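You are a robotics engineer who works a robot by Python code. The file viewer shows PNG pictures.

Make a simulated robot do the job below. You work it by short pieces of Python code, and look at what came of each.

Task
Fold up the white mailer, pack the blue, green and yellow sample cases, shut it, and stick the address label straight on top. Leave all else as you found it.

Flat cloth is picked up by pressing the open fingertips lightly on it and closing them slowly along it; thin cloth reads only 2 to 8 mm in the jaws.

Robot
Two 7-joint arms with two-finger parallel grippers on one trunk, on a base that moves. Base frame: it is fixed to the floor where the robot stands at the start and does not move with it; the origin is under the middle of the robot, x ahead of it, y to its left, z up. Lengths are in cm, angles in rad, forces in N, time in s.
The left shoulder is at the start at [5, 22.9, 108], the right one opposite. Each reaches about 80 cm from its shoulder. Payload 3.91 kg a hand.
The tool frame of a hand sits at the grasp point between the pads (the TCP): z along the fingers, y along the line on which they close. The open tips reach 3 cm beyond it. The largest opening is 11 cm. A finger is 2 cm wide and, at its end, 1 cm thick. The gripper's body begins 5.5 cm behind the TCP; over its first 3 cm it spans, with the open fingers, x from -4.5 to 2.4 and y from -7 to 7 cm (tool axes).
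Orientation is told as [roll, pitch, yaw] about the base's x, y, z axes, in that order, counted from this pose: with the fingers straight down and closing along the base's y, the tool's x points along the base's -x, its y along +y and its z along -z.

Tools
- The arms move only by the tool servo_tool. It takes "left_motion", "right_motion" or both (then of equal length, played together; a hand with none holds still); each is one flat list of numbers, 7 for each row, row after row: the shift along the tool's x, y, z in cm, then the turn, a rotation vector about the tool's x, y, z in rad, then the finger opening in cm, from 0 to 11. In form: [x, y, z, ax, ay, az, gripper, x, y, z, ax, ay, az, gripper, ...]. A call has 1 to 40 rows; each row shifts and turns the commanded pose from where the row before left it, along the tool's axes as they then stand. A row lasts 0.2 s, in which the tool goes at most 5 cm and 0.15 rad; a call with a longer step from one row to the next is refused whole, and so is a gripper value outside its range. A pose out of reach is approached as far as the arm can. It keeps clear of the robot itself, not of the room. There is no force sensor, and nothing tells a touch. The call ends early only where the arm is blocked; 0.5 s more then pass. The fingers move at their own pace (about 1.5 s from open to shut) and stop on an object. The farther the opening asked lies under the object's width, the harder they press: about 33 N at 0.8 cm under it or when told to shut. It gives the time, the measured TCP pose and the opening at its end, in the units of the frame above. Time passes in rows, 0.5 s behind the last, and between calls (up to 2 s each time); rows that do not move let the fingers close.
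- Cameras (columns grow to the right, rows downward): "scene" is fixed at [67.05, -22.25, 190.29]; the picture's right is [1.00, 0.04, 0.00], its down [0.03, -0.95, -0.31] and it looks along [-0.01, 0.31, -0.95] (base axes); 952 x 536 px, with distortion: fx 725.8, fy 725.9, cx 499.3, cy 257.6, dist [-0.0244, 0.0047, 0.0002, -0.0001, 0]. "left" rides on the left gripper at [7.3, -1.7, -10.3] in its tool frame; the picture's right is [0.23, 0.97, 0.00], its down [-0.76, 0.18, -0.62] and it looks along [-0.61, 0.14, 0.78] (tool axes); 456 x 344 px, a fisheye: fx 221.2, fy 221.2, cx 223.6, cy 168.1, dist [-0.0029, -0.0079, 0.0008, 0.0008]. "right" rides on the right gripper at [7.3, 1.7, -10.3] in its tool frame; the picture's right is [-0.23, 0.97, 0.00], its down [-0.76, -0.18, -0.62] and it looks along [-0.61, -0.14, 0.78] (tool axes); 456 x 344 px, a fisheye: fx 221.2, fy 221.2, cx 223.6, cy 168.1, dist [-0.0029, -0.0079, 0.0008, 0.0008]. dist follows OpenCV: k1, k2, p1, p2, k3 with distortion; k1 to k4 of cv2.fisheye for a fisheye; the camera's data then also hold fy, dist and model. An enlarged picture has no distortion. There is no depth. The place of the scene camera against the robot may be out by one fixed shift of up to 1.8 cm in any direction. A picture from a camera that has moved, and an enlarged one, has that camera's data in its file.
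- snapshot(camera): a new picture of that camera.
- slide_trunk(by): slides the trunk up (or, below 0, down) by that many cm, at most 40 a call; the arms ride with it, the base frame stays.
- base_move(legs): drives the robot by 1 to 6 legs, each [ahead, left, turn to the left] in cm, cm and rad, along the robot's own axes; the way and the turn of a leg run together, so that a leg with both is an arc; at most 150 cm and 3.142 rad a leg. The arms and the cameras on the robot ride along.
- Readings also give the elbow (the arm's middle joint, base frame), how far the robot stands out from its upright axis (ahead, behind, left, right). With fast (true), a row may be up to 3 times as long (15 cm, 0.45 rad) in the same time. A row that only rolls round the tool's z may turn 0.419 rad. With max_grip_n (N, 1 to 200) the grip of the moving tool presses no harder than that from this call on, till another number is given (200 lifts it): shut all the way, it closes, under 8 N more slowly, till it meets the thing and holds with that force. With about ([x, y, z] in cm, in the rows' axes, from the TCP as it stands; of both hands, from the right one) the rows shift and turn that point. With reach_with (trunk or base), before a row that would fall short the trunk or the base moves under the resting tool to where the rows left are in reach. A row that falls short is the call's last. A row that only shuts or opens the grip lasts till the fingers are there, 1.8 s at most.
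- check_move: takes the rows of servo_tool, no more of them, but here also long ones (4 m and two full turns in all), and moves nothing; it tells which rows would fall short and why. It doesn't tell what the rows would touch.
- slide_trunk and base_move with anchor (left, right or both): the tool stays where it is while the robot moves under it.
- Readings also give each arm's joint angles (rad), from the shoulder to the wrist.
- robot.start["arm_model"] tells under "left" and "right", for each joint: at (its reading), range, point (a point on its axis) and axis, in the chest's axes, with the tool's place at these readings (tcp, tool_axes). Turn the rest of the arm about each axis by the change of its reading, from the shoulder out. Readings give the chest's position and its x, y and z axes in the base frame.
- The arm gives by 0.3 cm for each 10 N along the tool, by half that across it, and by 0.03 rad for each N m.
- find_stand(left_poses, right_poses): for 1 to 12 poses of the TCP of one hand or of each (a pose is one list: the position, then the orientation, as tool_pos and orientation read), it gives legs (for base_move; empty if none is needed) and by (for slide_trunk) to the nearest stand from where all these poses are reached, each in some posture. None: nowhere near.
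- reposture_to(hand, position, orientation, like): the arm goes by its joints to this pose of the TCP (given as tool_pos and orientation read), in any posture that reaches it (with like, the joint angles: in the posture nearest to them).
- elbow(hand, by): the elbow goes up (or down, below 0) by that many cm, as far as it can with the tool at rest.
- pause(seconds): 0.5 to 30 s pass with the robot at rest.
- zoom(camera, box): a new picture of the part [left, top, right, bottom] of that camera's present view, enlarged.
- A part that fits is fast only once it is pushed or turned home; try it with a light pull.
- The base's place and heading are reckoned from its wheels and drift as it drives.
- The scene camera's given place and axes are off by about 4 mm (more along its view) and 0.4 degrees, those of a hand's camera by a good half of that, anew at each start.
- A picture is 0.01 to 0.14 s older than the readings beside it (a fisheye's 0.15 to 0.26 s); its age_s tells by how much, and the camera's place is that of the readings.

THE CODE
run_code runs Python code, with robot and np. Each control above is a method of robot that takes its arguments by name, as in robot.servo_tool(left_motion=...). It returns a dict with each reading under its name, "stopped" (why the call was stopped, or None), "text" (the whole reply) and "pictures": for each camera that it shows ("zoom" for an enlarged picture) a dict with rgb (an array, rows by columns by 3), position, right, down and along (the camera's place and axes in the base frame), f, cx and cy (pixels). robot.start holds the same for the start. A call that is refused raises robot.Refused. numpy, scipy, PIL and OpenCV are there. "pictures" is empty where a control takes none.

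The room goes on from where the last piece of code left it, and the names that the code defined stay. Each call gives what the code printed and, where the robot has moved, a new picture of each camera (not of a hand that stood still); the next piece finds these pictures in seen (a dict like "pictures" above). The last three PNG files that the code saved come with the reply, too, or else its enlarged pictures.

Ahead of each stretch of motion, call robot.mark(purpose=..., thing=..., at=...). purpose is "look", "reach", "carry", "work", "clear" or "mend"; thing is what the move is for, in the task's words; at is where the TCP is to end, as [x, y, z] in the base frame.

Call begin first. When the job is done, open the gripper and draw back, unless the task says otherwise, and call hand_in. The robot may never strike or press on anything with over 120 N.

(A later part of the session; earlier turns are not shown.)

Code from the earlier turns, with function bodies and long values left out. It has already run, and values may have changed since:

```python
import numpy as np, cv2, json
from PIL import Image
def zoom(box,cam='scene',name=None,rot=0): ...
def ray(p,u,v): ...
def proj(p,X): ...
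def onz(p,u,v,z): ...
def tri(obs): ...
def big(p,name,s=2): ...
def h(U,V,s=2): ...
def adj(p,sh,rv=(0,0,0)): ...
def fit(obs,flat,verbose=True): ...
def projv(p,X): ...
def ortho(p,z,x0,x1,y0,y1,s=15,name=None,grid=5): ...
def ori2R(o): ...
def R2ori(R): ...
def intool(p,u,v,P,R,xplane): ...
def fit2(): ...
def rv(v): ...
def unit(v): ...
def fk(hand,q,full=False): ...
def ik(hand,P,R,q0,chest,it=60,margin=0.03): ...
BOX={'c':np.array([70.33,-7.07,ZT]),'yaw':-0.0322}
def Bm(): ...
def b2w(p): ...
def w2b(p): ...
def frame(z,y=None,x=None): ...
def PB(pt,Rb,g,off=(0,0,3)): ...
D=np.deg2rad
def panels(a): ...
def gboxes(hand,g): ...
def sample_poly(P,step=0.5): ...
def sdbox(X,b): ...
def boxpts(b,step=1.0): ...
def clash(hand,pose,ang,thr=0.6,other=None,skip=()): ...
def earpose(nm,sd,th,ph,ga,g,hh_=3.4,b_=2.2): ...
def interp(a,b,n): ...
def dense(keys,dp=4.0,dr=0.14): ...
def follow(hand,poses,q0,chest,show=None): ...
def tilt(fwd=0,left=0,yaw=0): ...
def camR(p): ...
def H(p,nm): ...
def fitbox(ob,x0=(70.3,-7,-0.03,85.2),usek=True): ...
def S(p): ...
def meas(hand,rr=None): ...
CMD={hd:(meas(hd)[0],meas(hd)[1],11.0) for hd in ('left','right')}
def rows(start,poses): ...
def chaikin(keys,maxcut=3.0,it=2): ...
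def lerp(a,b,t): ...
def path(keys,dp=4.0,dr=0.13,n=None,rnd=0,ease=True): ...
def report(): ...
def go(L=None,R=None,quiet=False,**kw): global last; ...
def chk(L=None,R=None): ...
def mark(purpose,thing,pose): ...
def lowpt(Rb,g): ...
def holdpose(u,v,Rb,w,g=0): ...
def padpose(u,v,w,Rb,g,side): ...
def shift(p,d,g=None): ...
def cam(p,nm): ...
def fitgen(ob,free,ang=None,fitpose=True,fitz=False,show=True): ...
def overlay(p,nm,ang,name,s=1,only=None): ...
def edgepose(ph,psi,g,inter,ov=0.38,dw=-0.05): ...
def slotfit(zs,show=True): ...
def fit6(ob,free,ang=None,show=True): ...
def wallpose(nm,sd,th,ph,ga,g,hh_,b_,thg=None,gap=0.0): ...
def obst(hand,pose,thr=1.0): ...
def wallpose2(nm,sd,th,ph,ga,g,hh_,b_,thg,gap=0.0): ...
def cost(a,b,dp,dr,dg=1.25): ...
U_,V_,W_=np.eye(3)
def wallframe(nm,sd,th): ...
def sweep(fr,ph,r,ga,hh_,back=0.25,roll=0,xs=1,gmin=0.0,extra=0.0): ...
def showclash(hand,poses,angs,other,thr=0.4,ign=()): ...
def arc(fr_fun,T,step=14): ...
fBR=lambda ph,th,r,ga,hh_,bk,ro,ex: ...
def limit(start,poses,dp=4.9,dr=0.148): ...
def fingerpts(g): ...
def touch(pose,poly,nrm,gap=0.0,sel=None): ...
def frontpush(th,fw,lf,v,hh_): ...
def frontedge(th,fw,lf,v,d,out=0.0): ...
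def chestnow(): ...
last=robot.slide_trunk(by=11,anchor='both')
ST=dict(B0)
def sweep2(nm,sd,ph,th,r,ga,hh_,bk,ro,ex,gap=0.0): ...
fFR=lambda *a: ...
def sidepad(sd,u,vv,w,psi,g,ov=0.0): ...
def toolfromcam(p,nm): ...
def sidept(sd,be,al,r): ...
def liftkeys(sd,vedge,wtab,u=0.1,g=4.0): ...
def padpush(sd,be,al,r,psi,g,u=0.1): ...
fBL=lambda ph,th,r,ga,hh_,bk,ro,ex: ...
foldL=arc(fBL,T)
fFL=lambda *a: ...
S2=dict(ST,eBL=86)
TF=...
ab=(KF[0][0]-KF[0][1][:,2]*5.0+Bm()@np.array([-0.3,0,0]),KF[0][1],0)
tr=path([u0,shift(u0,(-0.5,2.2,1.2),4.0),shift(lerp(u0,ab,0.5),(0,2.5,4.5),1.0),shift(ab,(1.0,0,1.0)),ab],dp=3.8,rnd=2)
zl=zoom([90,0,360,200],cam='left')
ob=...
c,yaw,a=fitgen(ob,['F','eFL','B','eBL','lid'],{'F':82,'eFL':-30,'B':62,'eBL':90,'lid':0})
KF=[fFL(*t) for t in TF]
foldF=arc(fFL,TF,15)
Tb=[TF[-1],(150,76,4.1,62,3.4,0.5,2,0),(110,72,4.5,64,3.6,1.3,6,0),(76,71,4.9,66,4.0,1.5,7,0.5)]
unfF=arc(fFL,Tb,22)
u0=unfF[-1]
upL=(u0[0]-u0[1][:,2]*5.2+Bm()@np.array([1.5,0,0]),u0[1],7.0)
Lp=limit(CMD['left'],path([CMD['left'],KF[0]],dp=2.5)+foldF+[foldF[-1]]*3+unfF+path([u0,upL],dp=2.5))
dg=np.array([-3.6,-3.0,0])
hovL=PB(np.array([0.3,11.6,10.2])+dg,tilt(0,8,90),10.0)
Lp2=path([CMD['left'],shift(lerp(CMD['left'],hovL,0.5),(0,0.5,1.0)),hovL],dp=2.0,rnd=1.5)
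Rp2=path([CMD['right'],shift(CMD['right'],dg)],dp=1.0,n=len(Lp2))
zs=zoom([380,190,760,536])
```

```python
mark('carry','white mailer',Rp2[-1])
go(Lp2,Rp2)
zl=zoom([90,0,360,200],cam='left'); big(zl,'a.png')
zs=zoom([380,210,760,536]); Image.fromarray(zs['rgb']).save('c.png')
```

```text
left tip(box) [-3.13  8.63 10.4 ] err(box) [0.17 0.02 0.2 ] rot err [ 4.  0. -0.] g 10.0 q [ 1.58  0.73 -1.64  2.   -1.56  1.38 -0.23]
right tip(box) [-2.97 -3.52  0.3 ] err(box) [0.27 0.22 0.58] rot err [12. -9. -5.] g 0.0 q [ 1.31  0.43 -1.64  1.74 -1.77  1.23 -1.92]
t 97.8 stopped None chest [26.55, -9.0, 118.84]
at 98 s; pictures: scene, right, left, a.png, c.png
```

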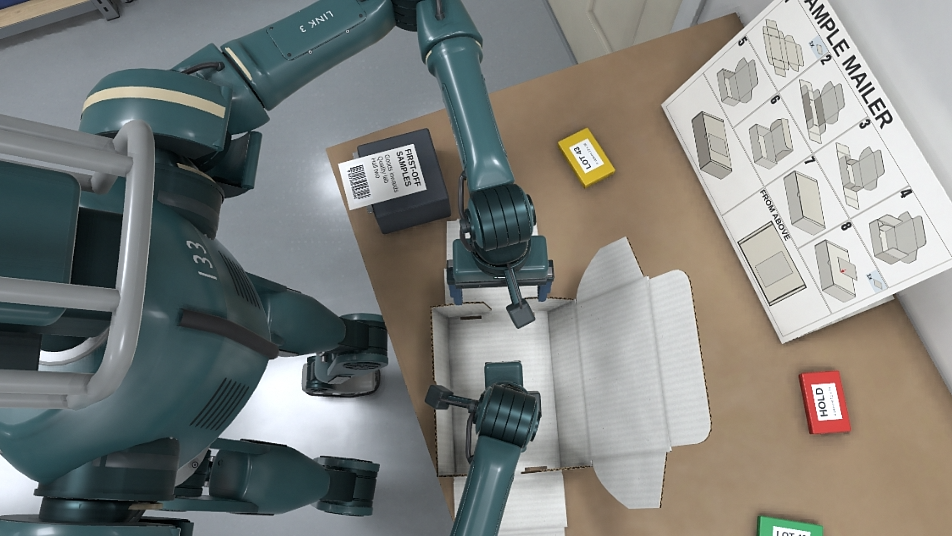

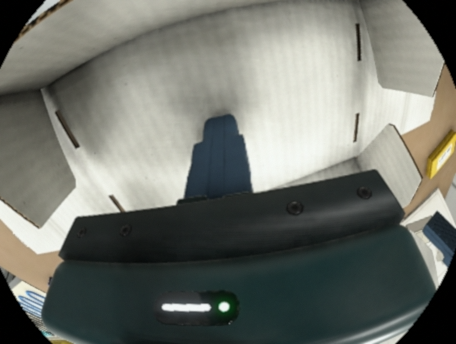

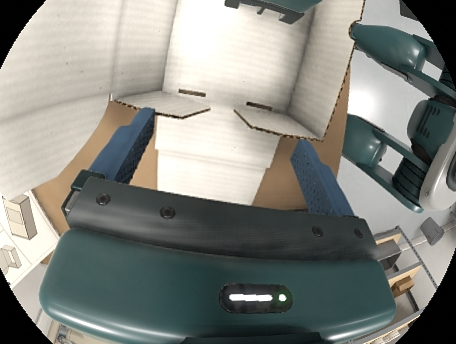

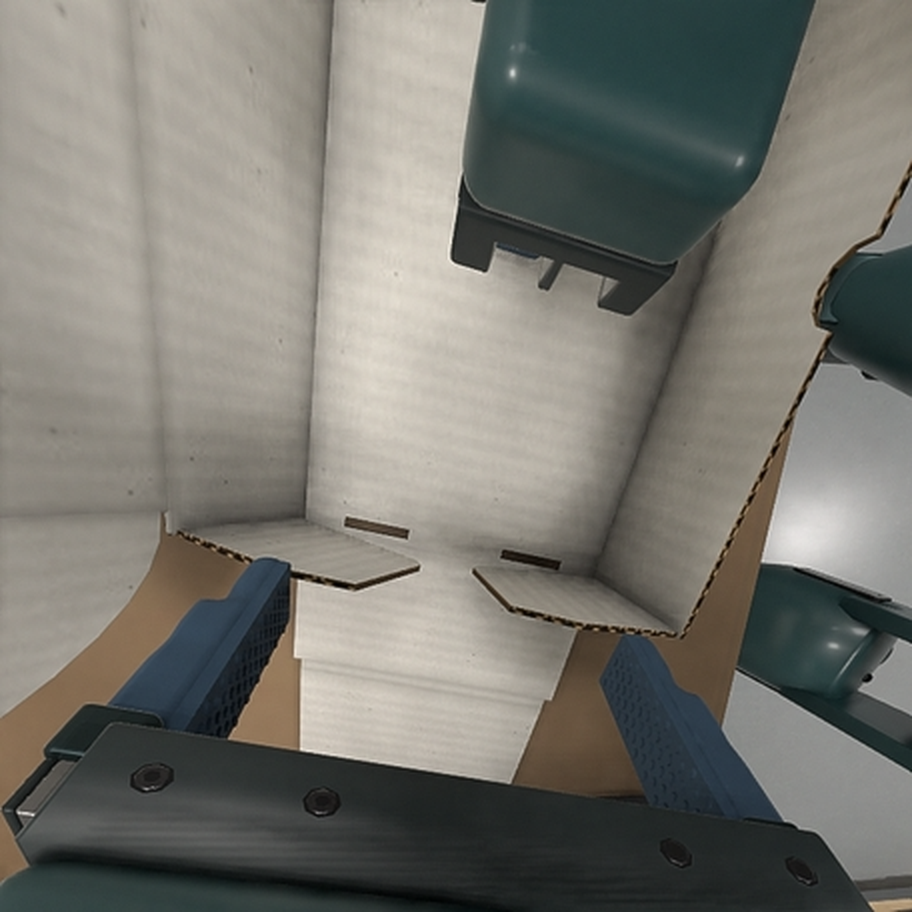

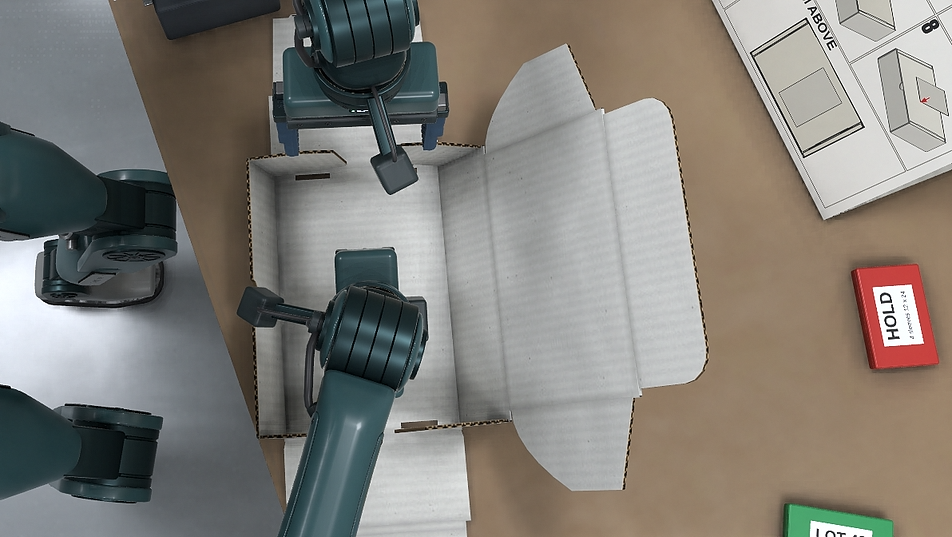

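```python
BOX['c']=b2w(dg)
ob=[('scene',zs,(470,521),(7.56,-18.82)),('scene',zs,(313,177),(-3.94,10.98)),('scene',zs,(269,97),(-7.56,18.82)),('scene',zs,(273,18),(-6.85,26.39)),
('scene',zs,(258,437),('F',3)),('scene',zs,(247,159),('F',2)),('scene',zs,(511,420),('B',3)),('scene',zs,(604,110),('lid',2)),('scene',zs,(395,431),('eBR',2)),('scene',zs,(333,151),('eFL',3)),('scene',zs,(346,162),('eFL',2)),
('left',zl,h(377,528),(3.94,10.98)),('left',zl,h(531,560),(-3.94,10.98)),('left',zl,h(418,568),('eBL',2)),('left',zl,h(354,587),('eBL',3)),('left',zl,h(476,571),('eFL',2)),('left',zl,h(512,609),('eFL',3)),('left',zl,h(683,636),('F',2)),('left',zl,h(172,530),('B',2))]
c,yaw,a=fitgen(ob,['F','eFL','B','eBL','eBR','lid'],{'F':75,'eFL':90,'B':62,'eBL':90,'eBR':90,'lid':0}); BOX['c']=c; BOX['yaw']=yaw; ST.update(a)
cL,yawL,aL=fitgen([o_ for o_ in ob if o_[0]=='left'],['F','eFL','B','eBL'],ST,fitz=True)
overlay(zl,'left',ST,'a.png',2)
P=panels(ST); print(P['eFL'][3:6],P['eBL'][3:6])
P=panels(dict(F=91,B=91,eFL=105,eBL=105)); print(P['eFL'][1:6],P['eBL'][1:6])
print('table edge in box frame at v=-26.3,-11.6:',[round(float((( np.array([39.04,28.04])-b2w((0,v,0))[:2])@[0.92,0.393])/(Bm()[:2,0]@[0.92,0.393])),2) for v in (-26.3,-11.6)])
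```

```text
c [68.1  -9.09 85.1 ] yaw 0.0973 {'F': 75.7, 'eFL': 88.5, 'B': 62.0, 'eBL': 89.3, 'eBR': 89.5, 'lid': -5.5} res [0.04 0.13 0.12 0.18 0.15 0.06 0.17 0.13 0.11 0.15 0.14 0.15 0.11 0.05 0.03 0.21 0.15 0.16 0.27]
c [67.92 -9.07 84.74] yaw 0.0971 {'F': 75.1, 'eFL': 88.6, 'B': 60.6, 'eBL': 89.0} res [0.09 0.07 0.03 0.01 0.04 0.04 0.07 0.07]
[[-2.02 11.48  6.92]
 [-4.74 11.42  7.55]
 [-9.12 11.3   6.74]] [[ 3.79 11.38  8.01]
 [ 6.58 11.35  7.97]
 [10.65 11.3   6.15]]
[[-1.1   9.6   0.27]
 [-0.73  9.51  0.66]
 [-0.65  9.51  5.25]
 [-3.02 10.15  6.57]
 [-7.31 11.3   6.95]] [[ 1.1   9.6   0.27]
 [ 0.73  9.51  0.66]
 [ 0.65  9.51  5.25]
 [ 3.02 10.15  6.57]
 [ 7.31 11.3   6.95]]
table edge in box frame at v=-26.3,-11.6: [-4.41, -9.06]
at 98 s; pictures: a.png
```

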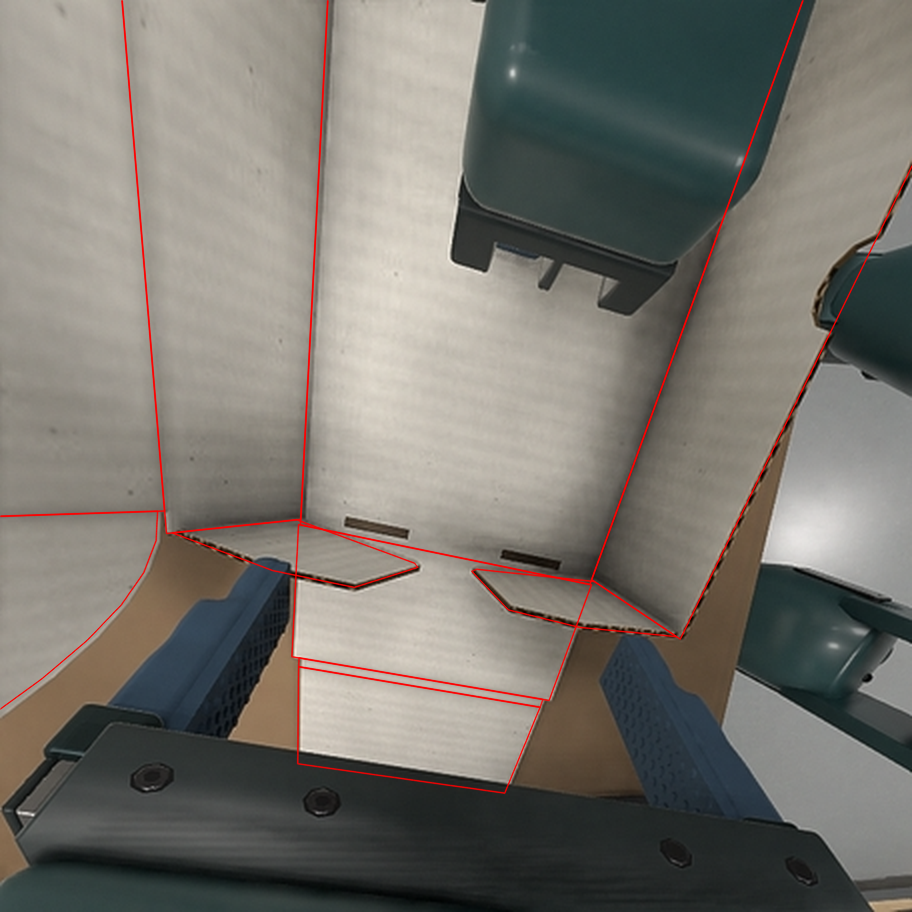

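```python
BOX['c']=np.array([68.03,-9.08,85.1])
def h1pose(thF,thB,ph,dz,psi=8,inset=0.4):
    P=panels(dict(F=thF,B=thB,eFL=ph,eBL=ph)); a=P['eFL'][4]; b=P['eBL'][4]
    yv=unit(a-b)  # tool y for yaw +90 points to -u
    Rb=frame(tilt(0,psi,90)[:,2]-yv*(tilt(0,psi,90)[:,2]@yv),y=yv)
    return PB((a+b)/2+dz*W_,Rb,np.linalg.norm(a-b)-2*inset)
print(tilt(0,8,90).round(2))
HK=[(75.5,61.5,89,0.6),(75.5,61.5,89,-0.25),(77,65,90,-0.35),(79.5,70,93,-0.4),(82,75,98,-0.4),(85,80,104,-0.4),(88,86,109,-0.45),(91,91,110,-0.5),(92,92,110,-0.9)]
KH=[h1pose(*k) for k in HK]
showclash('left',KH,[dict(ST,F=k[0],B=k[1],eFL=k[2],eBL=k[2]) for k in HK],meas('right'))
print([clash('right',meas('right'),dict(ST,F=92,B=92),skip=('base',))])
Lp=path([CMD['left'],KH[0]],dp=1.5)+dense(KH,dp=0.7,dr=0.1)
Lp=path([CMD['left'],KH[0]],dp=1.5)+[KH[1],KH[1]]+path(KH[1:],dp=0.5,n=12)
print([round(p[2],1) for p in Lp]); chk(Lp)
```

```text
[[-0.   -1.    0.  ]
 [-0.99  0.   -0.14]
 [ 0.14 -0.   -0.99]]
{'B': 61.5, 'lid': -5.5, 'eBR': 89.5, 'F': 75.5, 'eFL': 89, 'eFR': 89.2, 'eBL': 89} g10.6 [] []
{'B': 61.5, 'lid': -5.5, 'eBR': 89.5, 'F': 75.5, 'eFL': 89, 'eFR': 89.2, 'eBL': 89} g10.6 [('tip+', 'eFL', -0.35), ('tip-', 'eBL', -0.35)] []
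{'B': 65, 'lid': -5.5, 'eBR': 89.5, 'F': 77, 'eFL': 90, 'eFR': 89.2, 'eBL': 90} g9.9 [('tip+', 'eFL', -0.45), ('tip-', 'eBL', -0.45)] []
{'B': 70, 'lid': -5.5, 'eBR': 89.5, 'F': 79.5, 'eFL': 93, 'eFR': 89.2, 'eBL': 93} g9.0 [('tip+', 'eFL', -0.48), ('tip-', 'eBL', -0.5)] []
{'B': 75, 'lid': -5.5, 'eBR': 89.5, 'F': 82, 'eFL': 98, 'eFR': 89.2, 'eBL': 98} g8.1 [('tip+', 'eFL', -0.48), ('tip-', 'eBL', -0.5)] []
{'B': 80, 'lid': -5.5, 'eBR': 89.5, 'F': 85, 'eFL': 104, 'eFR': 89.2, 'eBL': 104} g7.2 [('tip+', 'eFL', -0.49), ('tip-', 'eBL', -0.5)] []
{'B': 86, 'lid': -5.5, 'eBR': 89.5, 'F': 88, 'eFL': 109, 'eFR': 89.2, 'eBL': 109} g6.3 [('tip+', 'eFL', -0.49), ('tip-', 'eBL', -0.51)] []
{'B': 91, 'lid': -5.5, 'eBR': 89.5, 'F': 91, 'eFL': 110, 'eFR': 89.2, 'eBL': 110} g5.5 [('tip+', 'eFL', -0.5), ('tip-', 'eBL', -0.5)] []
{'B': 92, 'lid': -5.5, 'eBR': 89.5, 'F': 92, 'eFL': 110, 'eFR': 89.2, 'eBL': 110} g5.2 [('tip+', 'eFL', -0.54), ('tip-', 'eBL', -0.54)] []
[[('tip+', 'table', 0.39), ('tip-', 'table', 0.18)]]
[np.float64(10.2), np.float64(10.4), np.float64(10.6), np.float64(10.6), np.float64(10.6), np.float64(10.2), np.float64(9.5), np.float64(8.9), np.float64(8.3), np.float64(7.8), np.float64(7.4), np.float64(6.9), np.float64(6.5), np.float64(5.9), np.float64(5.4), np.float64(5.3), np.float64(5.2)]
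left 17 every row is in reach
at 98 s; pictures: scene
```

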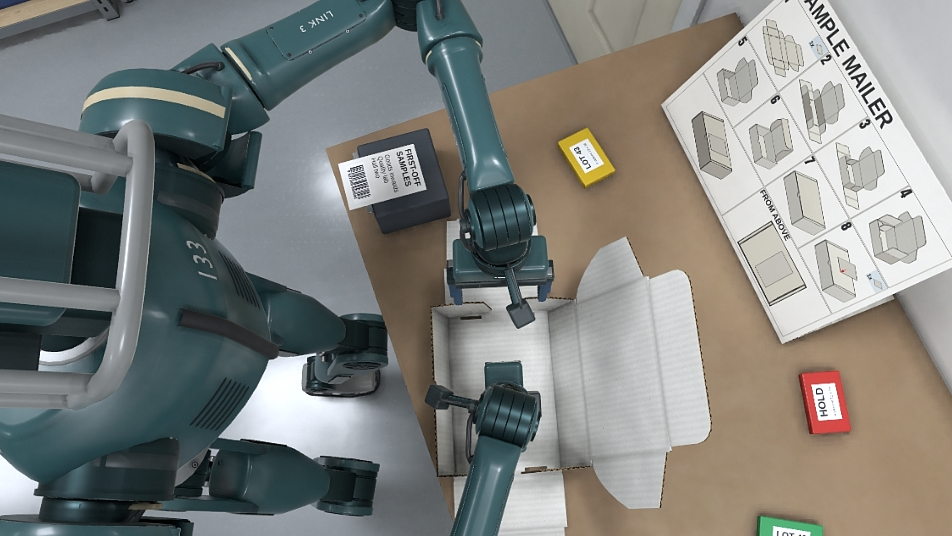

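```python
def quant(g0,poses,thr=0.35):
    out=[]; g=g0; gend=poses[-1][2]
    for p in poses:
        t=p[2]
        if abs(t-gend)<thr: t=gend
        if abs(t-g)>=thr: g=t
        out.append((p[0],p[1],g))
    return out
Lp=quant(CMD['left'][2],Lp); print([round(float(p[2]),1) for p in Lp])
mark('work','white mailer',Lp[-1])
go(Lp)
zl=zoom([90,0,360,200],cam='left'); big(zl,'a.png')
zr=zoom([300,0,456,230],cam='right'); big(zr,'b.png')
zs=zoom([380,210,760,536]); Image.fromarray(zs['rgb']).save('c.png')
```

```text
[10.0, 10.4, 10.4, 10.4, 10.4, 10.4, 9.5, 8.9, 8.3, 7.8, 7.4, 6.9, 6.5, 5.9, 5.2, 5.2, 5.2]
left tip(box) [0.26 9.75 6.52] err(box) [ 0.24 -0.    0.92] rot err [-8. -8.  2.] g 5.09 q [ 1.5   0.69 -1.67  1.97 -1.66  1.31 -0.18]
right tip(box) [ 0.16 -1.12  0.31] err(box) [0.26 0.21 0.59] rot err [ 13. -11.  -5.] g 0.0 q [ 1.31  0.43 -1.64  1.73 -1.77  1.23 -1.92]
t 101.3 stopped None chest [26.46, -8.97, 118.84]
at 101 s; pictures: scene, left, a.png, b.png, c.png
```

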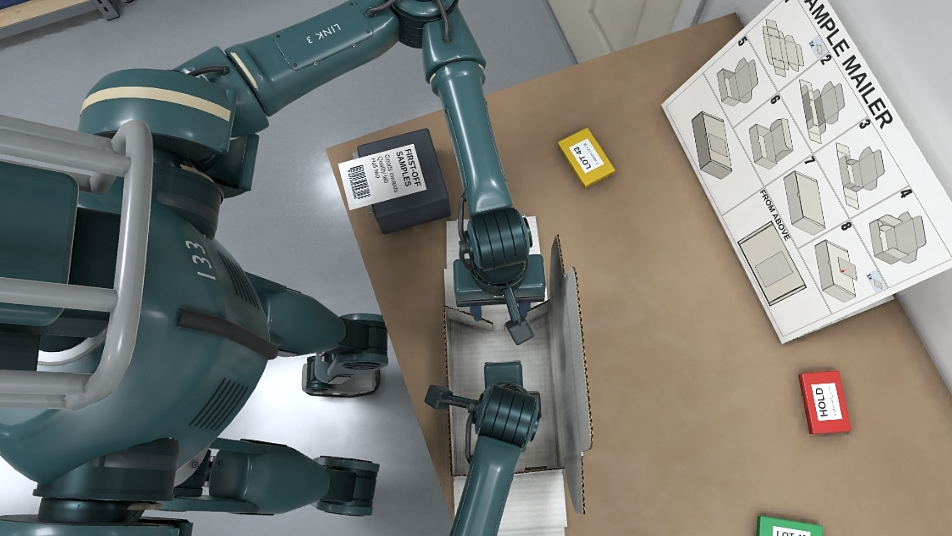

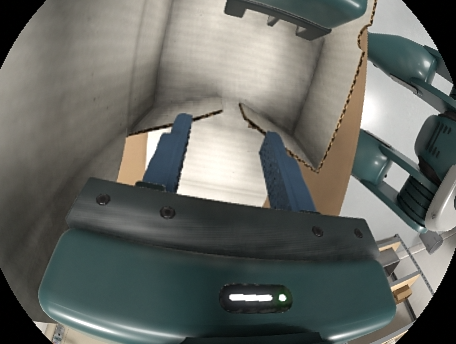

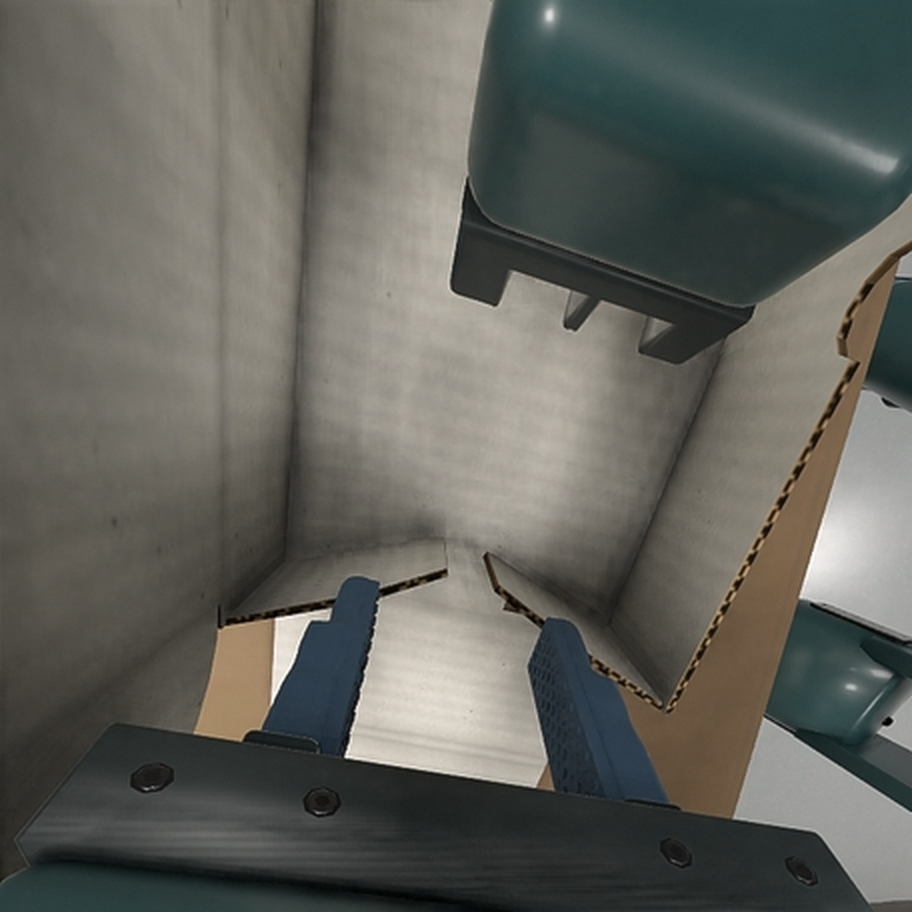

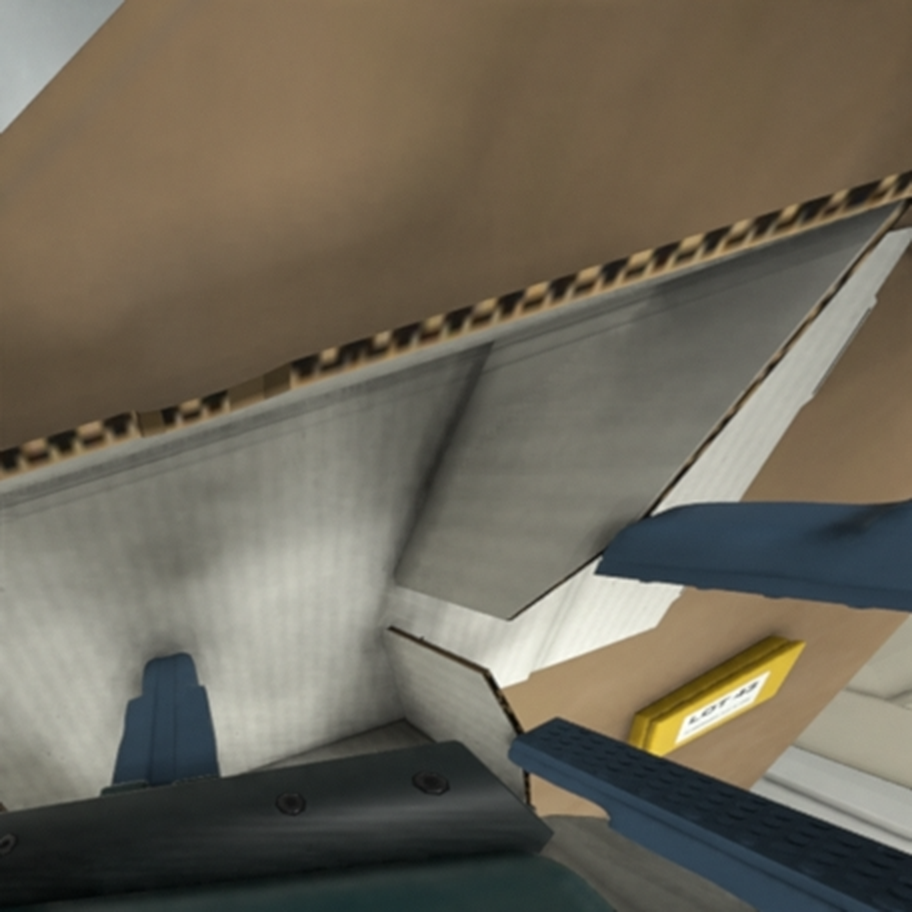

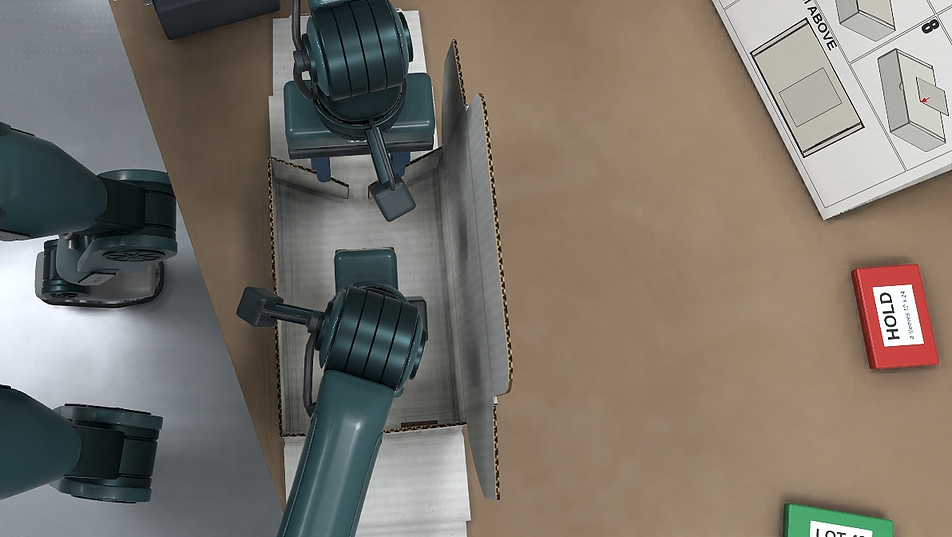

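```python
ST.update(F=91,B=91,eFL=110,eBL=110,eFR=89,eBR=90,lid=-3)
def sideedge(sd,be,al,psi,d,u,out=0.0,fw=0):
    sv=-1 if sd=='R' else 1
    p,dd,nn=sidept(sd,be,al,6.97+out)
    return PB(p+nn*0.09+u*U_,tilt(fw,sv*psi,0),0,off=(0,-sv*0.9,3-d))
def sidetip(sd,be,al,r,psi,g,u,marg=None):
    sv=-1 if sd=='R' else 1
    p,dd,nn=sidept(sd,be,al,r); Rb=tilt(0,sv*psi,0); A={'o'+sd:be,'i'+sd:al}
    def mk(g):
        q=PB(p+u*U_,Rb,g,off=(0,-sv*(g/2+0.45*(1 if be+al<150 else max(0,1-(be+al-150)/40))),3))
        return touch(q,panels(A)['i'+sd],nn,sel=-sv if g>0 else None)
    if marg is None: return mk(g)
    q=mk(6.0); pad=w2b(q[0]+q[1]@np.array([0,-sv*3.0,3]))   # inner pad tip
    no=sv*V_*np.cos(D(be-90))+W_*np.sin(D(be-90)); o=sv*11.56*V_+0.1*W_
    yv=sv*Rb[:,1]
    g=(0.09+marg-(pad-o)@no)/(yv@no)
    return PB(pad,Rb,g,off=(0,-sv*g/2,3))
def rollkeys(sd,u0,u1):
    Ee=[(0,0,35,1.5,u0,0.7),(0,0,35,1.5,u0,0.05),(4,4,36,1.5,u0,0),(9,8,38,1.5,u0+(u1-u0)*0.15,0),(15,14,42,1.6,u0+(u1-u0)*0.55,0),(21,19,47,1.8,u1,0)]
    Tt=[(28,24,5.0,48,0),(38,30,4.2,48,0),(50,36,3.9,46,3.5),(68,48,3.9,42,7.0),(82,62,3.9,35,7.0)]
    K=[sideedge(sd,*e) for e in Ee]+[sidetip(sd,*t,u1) for t in Tt]+[sidetip(sd,90,76,3.9,30,None,u1,marg=0.15)]
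    A=[(e[0],e[1]) for e in Ee+Tt]+[(90,76)]
    return K,A
K,A=rollkeys('R',-6.5,-2.5)
showclash('right',K,[{'oR':a,'iR':b,'F':91,'B':91,'eFR':90,'eBR':90} for a,b in A],meas('left'))
for k in K: print(w2b(k[0]+3*k[1][:,2]))
r0=CMD['right']; hov=shift(K[0],(-0.3,-1.8,3.0))
tr=path([r0,shift(r0,(0,-0.5,4.5)),PB((-1,-6,10),tilt(0,-20),0),PB((-4,-17,9.5),tilt(0,-30),0),hov],dp=4.0,rnd=2.5)
print([clash('right',p,ST,thr=0.6,other=meas('left'),skip=('base',)) for p in tr])
chk(R=tr+limit(hov,K))
```

```text
{'oR': 0, 'iR': 0, 'F': 91, 'B': 91, 'eFR': 90, 'eBR': 90} g0.0 [] []
{'oR': 0, 'iR': 0, 'F': 91, 'B': 91, 'eFR': 90, 'eBR': 90} g0.0 [('tip+', 'iR', -0.06)] []
{'oR': 4, 'iR': 4, 'F': 91, 'B': 91, 'eFR': 90, 'eBR': 90} g0.0 [('tip+', 'iR', -0.09)] []
{'oR': 9, 'iR': 8, 'F': 91, 'B': 91, 'eFR': 90, 'eBR': 90} g0.0 [('tip+', 'iR', -0.08)] []
{'oR': 15, 'iR': 14, 'F': 91, 'B': 91, 'eFR': 90, 'eBR': 90} g0.0 [('tip+', 'iR', -0.06)] []
{'oR': 21, 'iR': 19, 'F': 91, 'B': 91, 'eFR': 90, 'eBR': 90} g0.0 [('tip+', 'iR', -0.06)] []
{'oR': 28, 'iR': 24, 'F': 91, 'B': 91, 'eFR': 90, 'eBR': 90} g0.0 [('tip+', 'iR', -0.11)] []
{'oR': 38, 'iR': 30, 'F': 91, 'B': 91, 'eFR': 90, 'eBR': 90} g0.0 [('tip+', 'iR', -0.16)] []
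{'oR': 50, 'iR': 36, 'F': 91, 'B': 91, 'eFR': 90, 'eBR': 90} g3.5 [('tip+', 'iR', -0.16)] []
{'oR': 68, 'iR': 48, 'F': 91, 'B': 91, 'eFR': 90, 'eBR': 90} g7.0 [('tip+', 'iR', -0.12)] []
{'oR': 82, 'iR': 62, 'F': 91, 'B': 91, 'eFR': 90, 'eBR': 90} g7.0 [('tip+', 'iR', -0.02)] []
{'oR': 90, 'iR': 76, 'F': 91, 'B': 91, 'eFR': 90, 'eBR': 90} g4.7 [('tip-', 'oR', 0.15), ('tip+', 'iR', -0.01)] []
[ -6.5  -26.85  -1.73]
[ -6.5  -26.2   -1.73]
[ -6.5  -26.04  -0.2 ]
[ -5.9  -25.67   1.56]
[ -4.3  -24.75   3.68]
[ -2.5  -23.44   5.48]
[ -2.5  -22.09   7.14]
[ -2.5  -19.77   8.39]
[ -2.5  -18.47   8.41]
[ -2.5  -15.59   8.24]
[ -2.5  -12.48   7.83]
[-2.5  -9.75  7.51]
[[], [('body', 'left:cam', 1.57)], [], [], [], [], [], [], [], [], []]
right 23 every row is in reach
at 101 s; pictures: scene
```

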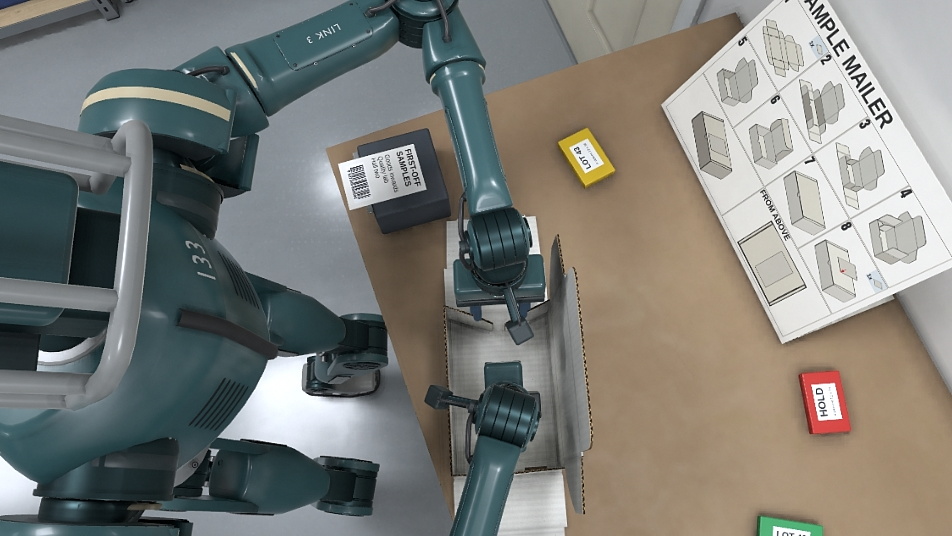

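```python
tr=path([r0,shift(r0,(-0.2,-0.6,2.0)),PB((-1.5,-5.5,8.5),tilt(0,-20),0),PB((-3,-12,9.8),tilt(0,-26),0),PB((-5,-22,7),tilt(0,-32),0),hov],dp=4.0,rnd=2.0)
print([clash('right',p,ST,thr=0.6,other=meas('left'),skip=('base',)) for p in tr])
mark('reach','white mailer',hov)
go(R=tr)
zr=zoom([120,20,340,220],cam='right'); big(zr,'a.png')
zs=zoom([380,210,760,536]); Image.fromarray(zs['rgb']).save('c.png')
```

```text
[[], [], [], [], [], [], [], [], [], [], []]
left tip(box) [0.28 9.75 6.42] err(box) [ 0.26 -0.    0.82] rot err [-9. -8.  1.] g 5.09 q [ 1.52  0.69 -1.69  1.97 -1.65  1.3  -0.18]
right tip(box) [ -6.86 -28.74   1.31] err(box) [-0.07 -0.09  0.05] rot err [-1. -2. -4.] g 0.0 q [ 0.84  1.33 -1.18  1.79 -1.18  1.13 -3.01]
t 104.5 stopped None chest [26.38, -9.04, 118.85]
at 105 s; pictures: scene, right, a.png, c.png
```

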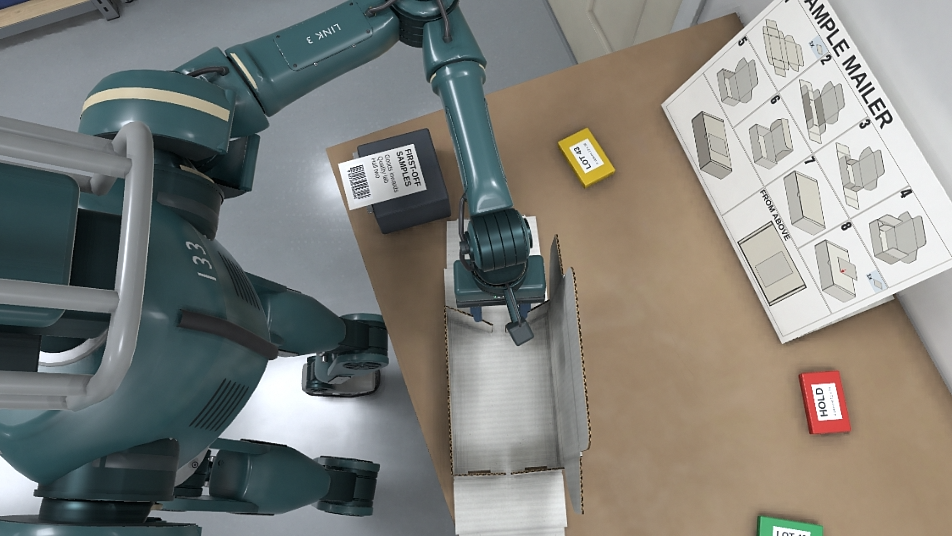

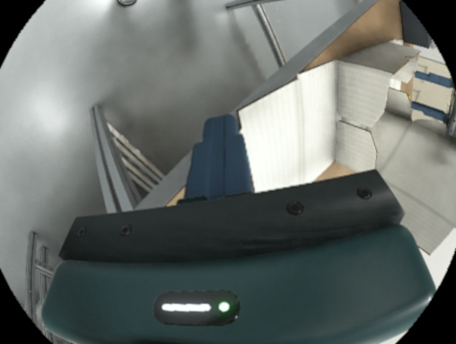

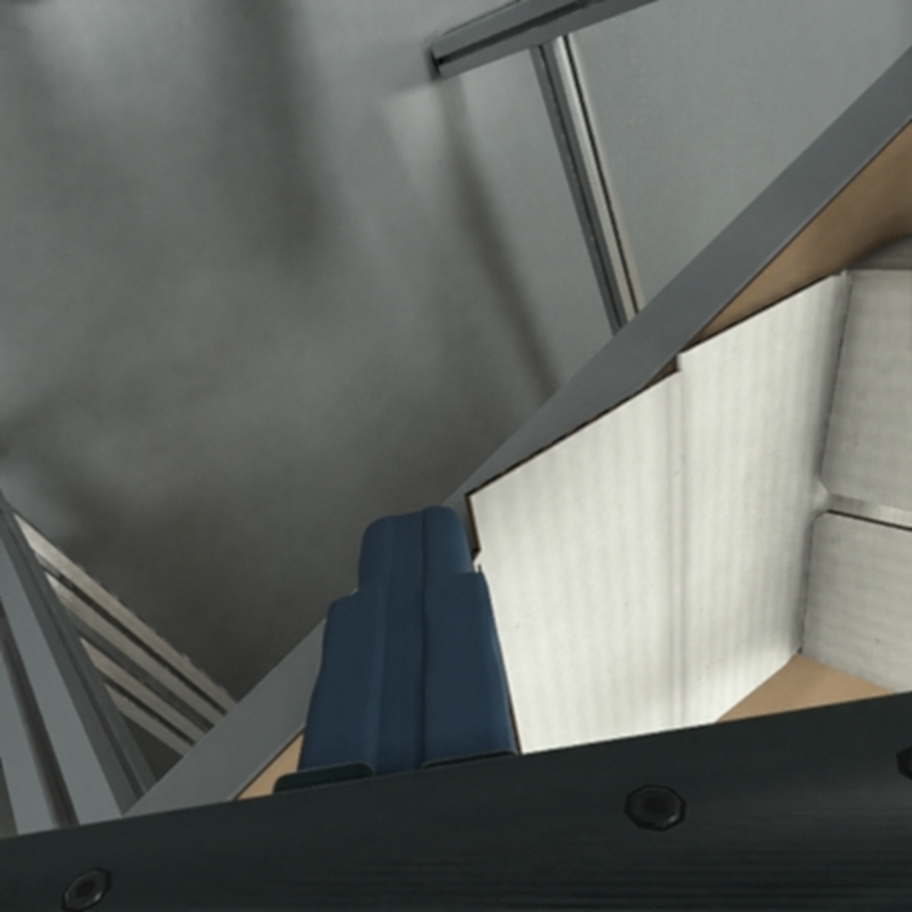

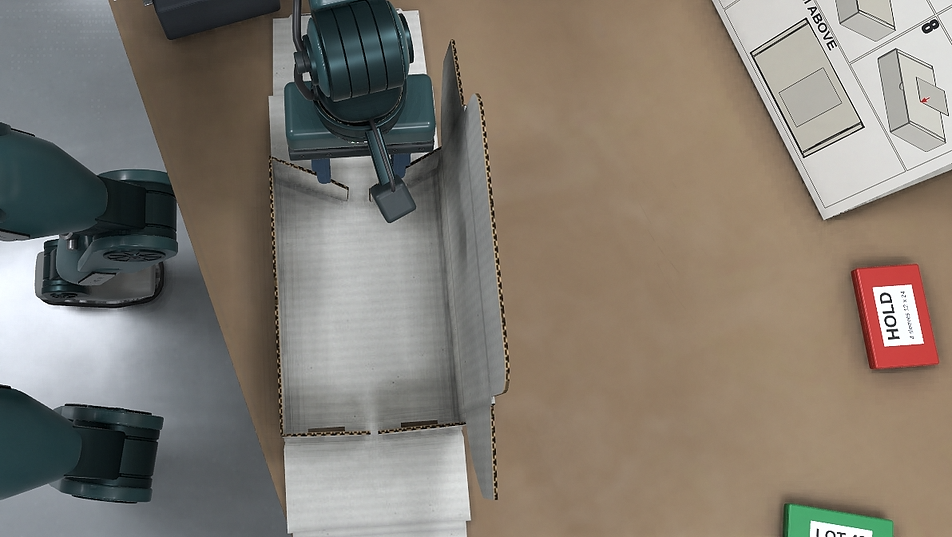

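```python
obR=[('right',zr,h(472,494),(-6.85,-26.39)),('right',zr,h(678,355),(-7.56,-18.82)),('right',zr,h(801,652),(7.46,-11.6)),('right',zr,h(481,550),(-5.38,-26.39))]
obS=[('scene',zs,(470,521),(7.56,-18.82)),('scene',zs,(269,97),(-7.56,18.82)),('scene',zs,(273,18),(-6.85,26.39)),('scene',zs,(287,533),(-7.56,-18.82))]
fitgen(obR,[],fitz=True); fitgen(obS,[])
print('table edge',[w2b(onz(H(zr,'right'),*h(*q),85.1)) for q in [(700,335),(905,128),(240,796)]])
print('corner',w2b(onz(H(zr,'right'),*h(472,494),85.28)))
def sideedge(sd,be,al,psi,d,u,out=0.0,yw=0):
    sv=-1 if sd=='R' else 1
    p,dd,nn=sidept(sd,be,al,6.97+out); Rb=tilt(0,sv*psi,yw)
    return PB(p+nn*0.09+u*U_,Rb,0,off=(0,-sv*0.9,3-d))
def rollkeys(sd,u0,u1,yw=0):
    Ee=[(0,0,33,1.5,u0,0.7,yw),(0,0,33,1.5,u0,0.1,yw),(4,4,34,1.5,u0,0.05,yw),(9,8,36,1.5,u0+(u1-u0)*0.15,0.05,yw),(15,14,41,1.6,u0+(u1-u0)*0.55,0.05,yw*0.8),(21,19,46,1.8,u1,0,yw*0.4)]
    Tt=[(28,24,5.0,48,0),(38,30,4.2,48,0),(50,36,3.9,46,3.5),(68,48,3.9,42,7.0),(82,62,3.9,35,7.0)]
    K=[sideedge(sd,*e) for e in Ee]+[sidetip(sd,*t,u1) for t in Tt]+[sidetip(sd,90,76,3.9,30,None,u1,marg=0.15)]
    return K,[(e[0],e[1]) for e in Ee+Tt]+[(90,76)]
K,A=rollkeys('R',-6.5,-2.5,-8)
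Rp=path([CMD['right'],K[0]],dp=1.6)+K[1:6]+path(K[5:],dp=1.4,ease=True)
Rp=limit(CMD['right'],Rp); chk(R=Rp)
qs=follow('right',Rp,last['right_joint angles'],chestnow()); print(qs[:,7].max(),qs[:,6])
```

```text
c [67.62 -9.21 85.1 ] yaw 0.1104 {} res [0.09 0.17 0.12 0.03]
c [68.13 -9.05 85.1 ] yaw 0.0936 {} res [0.02 0.07 0.08 0.01]
table edge [array([ -7.81, -18.07,   0.  ]), array([-10.6 ,  -9.22,   0.  ]), array([ -2.77, -34.36,   0.  ])]
corner [ -6.96 -26.39   0.18]
right 24 every row is in reach
0.00023102373201511027 [-2.97 -2.9  -2.84 -2.8  -2.78 -2.77 -2.77 -2.82 -2.87 -2.87 -2.86 -2.81 -2.76 -2.73 -2.71 -2.68 -2.64 -2.59 -2.54 -2.47 -2.4  -2.34 -2.28 -2.25]
at 105 s; pictures: scene
```

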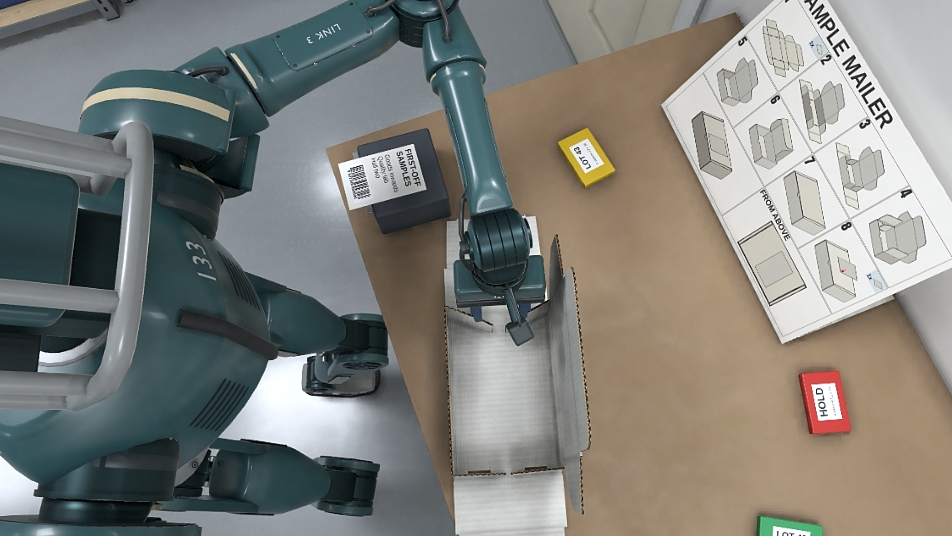

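```python
BOX['c']=np.array([68.0,-9.1,85.1]); BOX['yaw']=0.097
def rollkeys(sd,u0,u1,yw=0):
    Ee=[(0,0,33,1.5,u0,0.7,yw),(0,0,33,1.5,u0,0.1,yw),(4,4,34,1.5,u0,0.05,yw),(9,8,37,1.5,u0+0.2,0.05,yw),(15,14,42,1.6,u0+0.4,0.05,yw*0.8),(21,19,47,1.8,u0+0.5,0,yw*0.4)]
    Tt=[(28,24,5.0,48,0,u0+0.5+(u1-u0-0.5)*0.35),(38,30,4.2,48,0,u1),(50,36,3.9,46,3.5,u1),(68,48,3.9,42,7.0,u1),(82,62,3.9,35,7.0,u1)]
    K=[sideedge(sd,*e) for e in Ee]+[sidetip(sd,*t) for t in Tt]+[sidetip(sd,90,76,3.9,30,None,u1,marg=0.15)]
    return K,[(e[0],e[1]) for e in Ee+Tt]+[(90,76)]
K,A=rollkeys('R',-7.0,-4.0,-8)
Rp1=limit(CMD['right'],path([CMD['right'],K[0]],dp=1.6)+K[1:6]+path(K[5:8],dp=1.3,ease=False))
mark('work','white mailer',Rp1[-1])
go(R=Rp1)
zr=zoom([120,20,400,220],cam='right'); big(zr,'a.png')
zl=zoom([120,0,360,190],cam='left'); big(zl,'b.png')
zs=zoom([380,210,760,536]); Image.fromarray(zs['rgb']).save('c.png')
```

```text
left tip(box) [0.34 9.77 6.4 ] err(box) [0.29 0.   0.8 ] rot err [-8. -8.  2.] g 5.13 q [ 1.51  0.69 -1.69  1.97 -1.65  1.3  -0.18]
right tip(box) [ -4.06 -19.63   8.51] err(box) [-0.07  0.14  0.12] rot err [-1. -2. -3.] g 0.0 q [ 0.89  1.21 -1.09  1.85 -1.03  1.14 -2.87]
t 107.8 stopped None chest [26.39, -9.05, 118.85]
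at 108 s; pictures: scene, right, a.png, b.png, c.png
```

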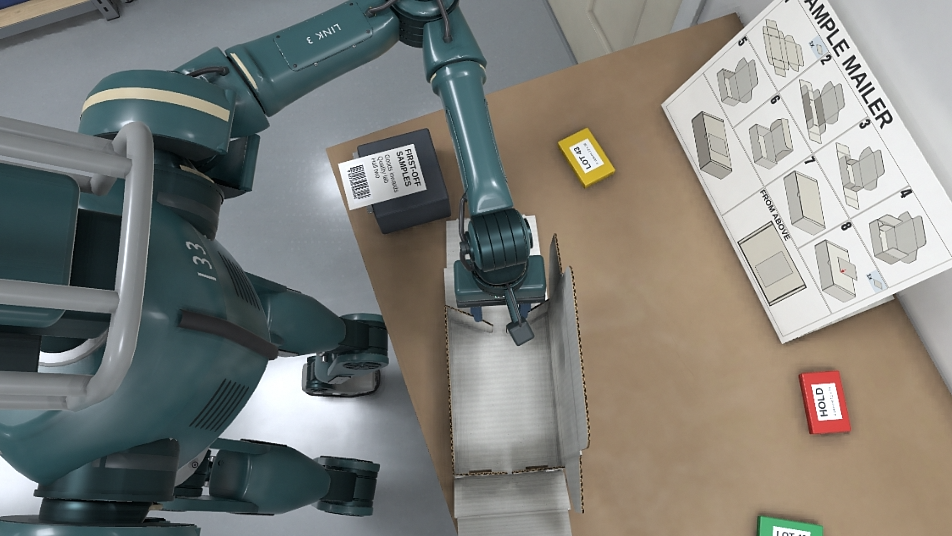

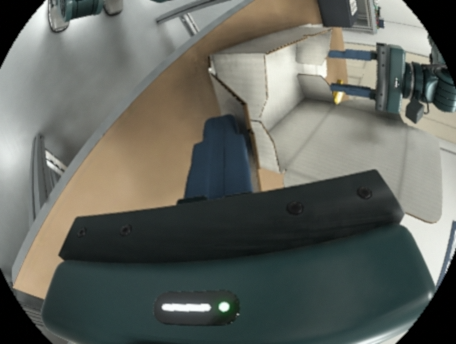

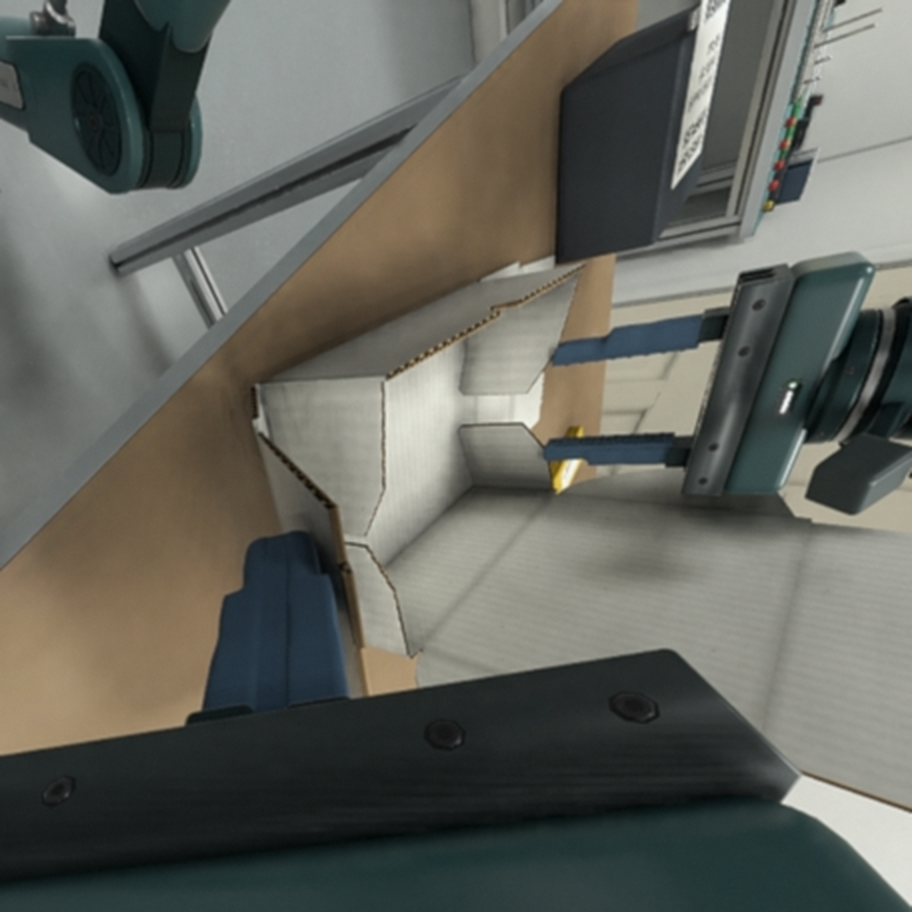

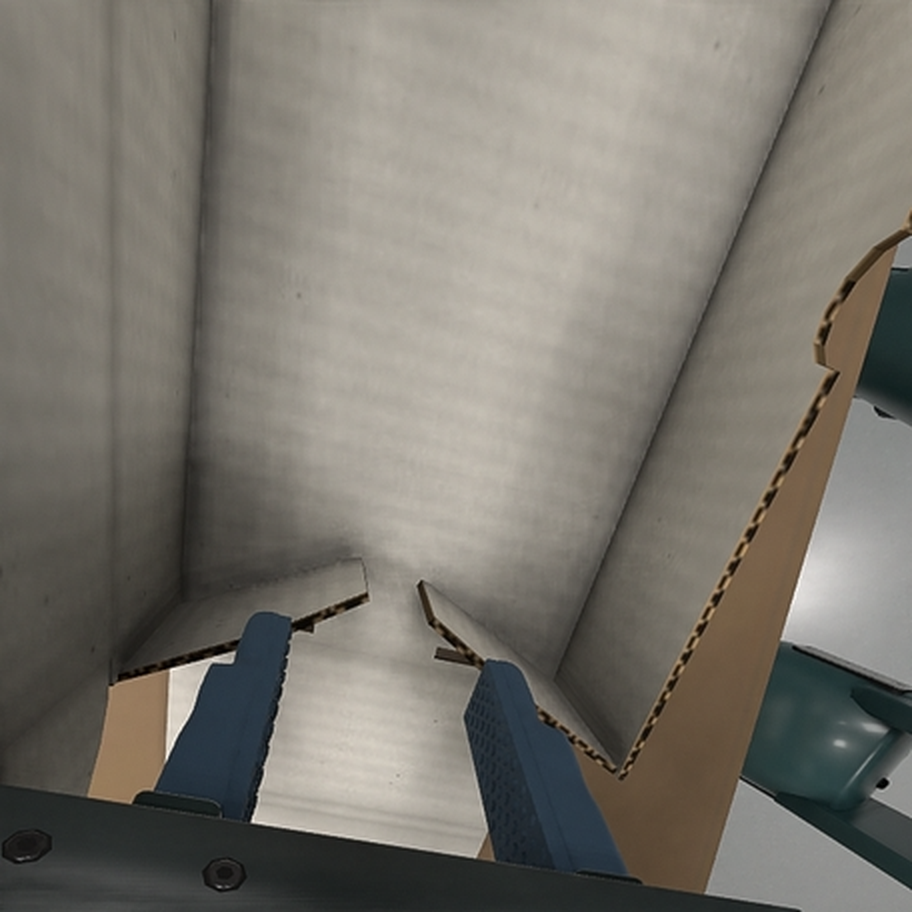

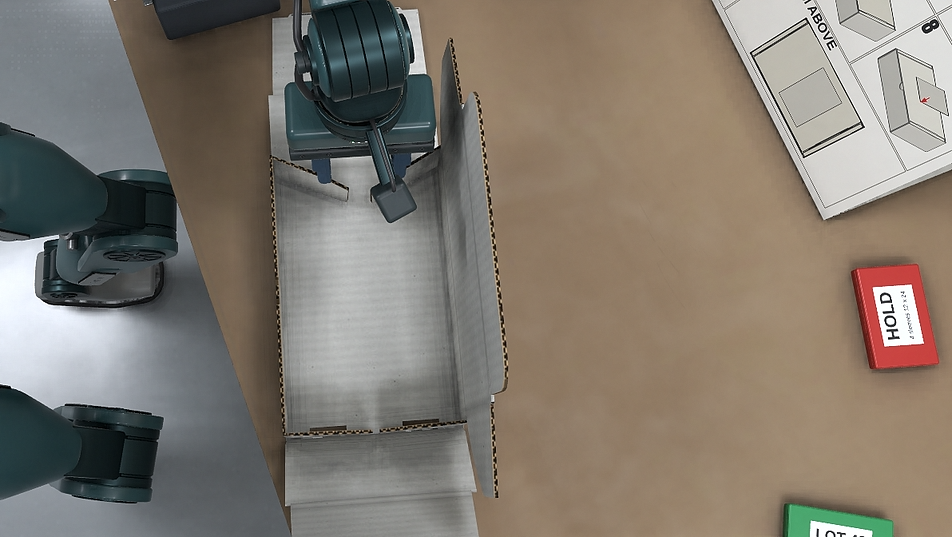

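```python
ob=[('scene',zs,(476,491),('oR',2)),('scene',zs,(286,505),('oR',3)),('scene',zs,(269,96),(-7.56,18.82)),('scene',zs,(273,17),(-6.85,26.39)),('scene',zs,(285,436),('F',3)),('scene',zs,(271,157),('F',2)),
('right',zr,h(333,505),('iR',3)),('right',zr,h(256,432),('iR',0)),('right',zr,h(386,377),('F',3)),('right',zr,h(583,266),('F',2)),('right',zr,h(414,655),('B',3))]
c,rr,a=fit6(ob,['oR','iR','F','B'],{'oR':38,'iR':30,'F':91,'B':91})
print(clash('right',meas('right'),dict(ST,**a)))
```

```text
c [68.3  -8.85 84.93] roll,pitch,yaw [0.003, -0.016, 0.102] {'oR': 45.4, 'iR': 13.8, 'F': 91.9, 'B': 92.2} res [0.04 0.07 0.03 0.13 0.09 0.12 0.11 0.15 0.11 0.07 0.04]
[('tip+', 'iR', -0.13), ('root+', 'iR', 0.19)]
at 108 s; pictures: none, as the robot has not moved
```

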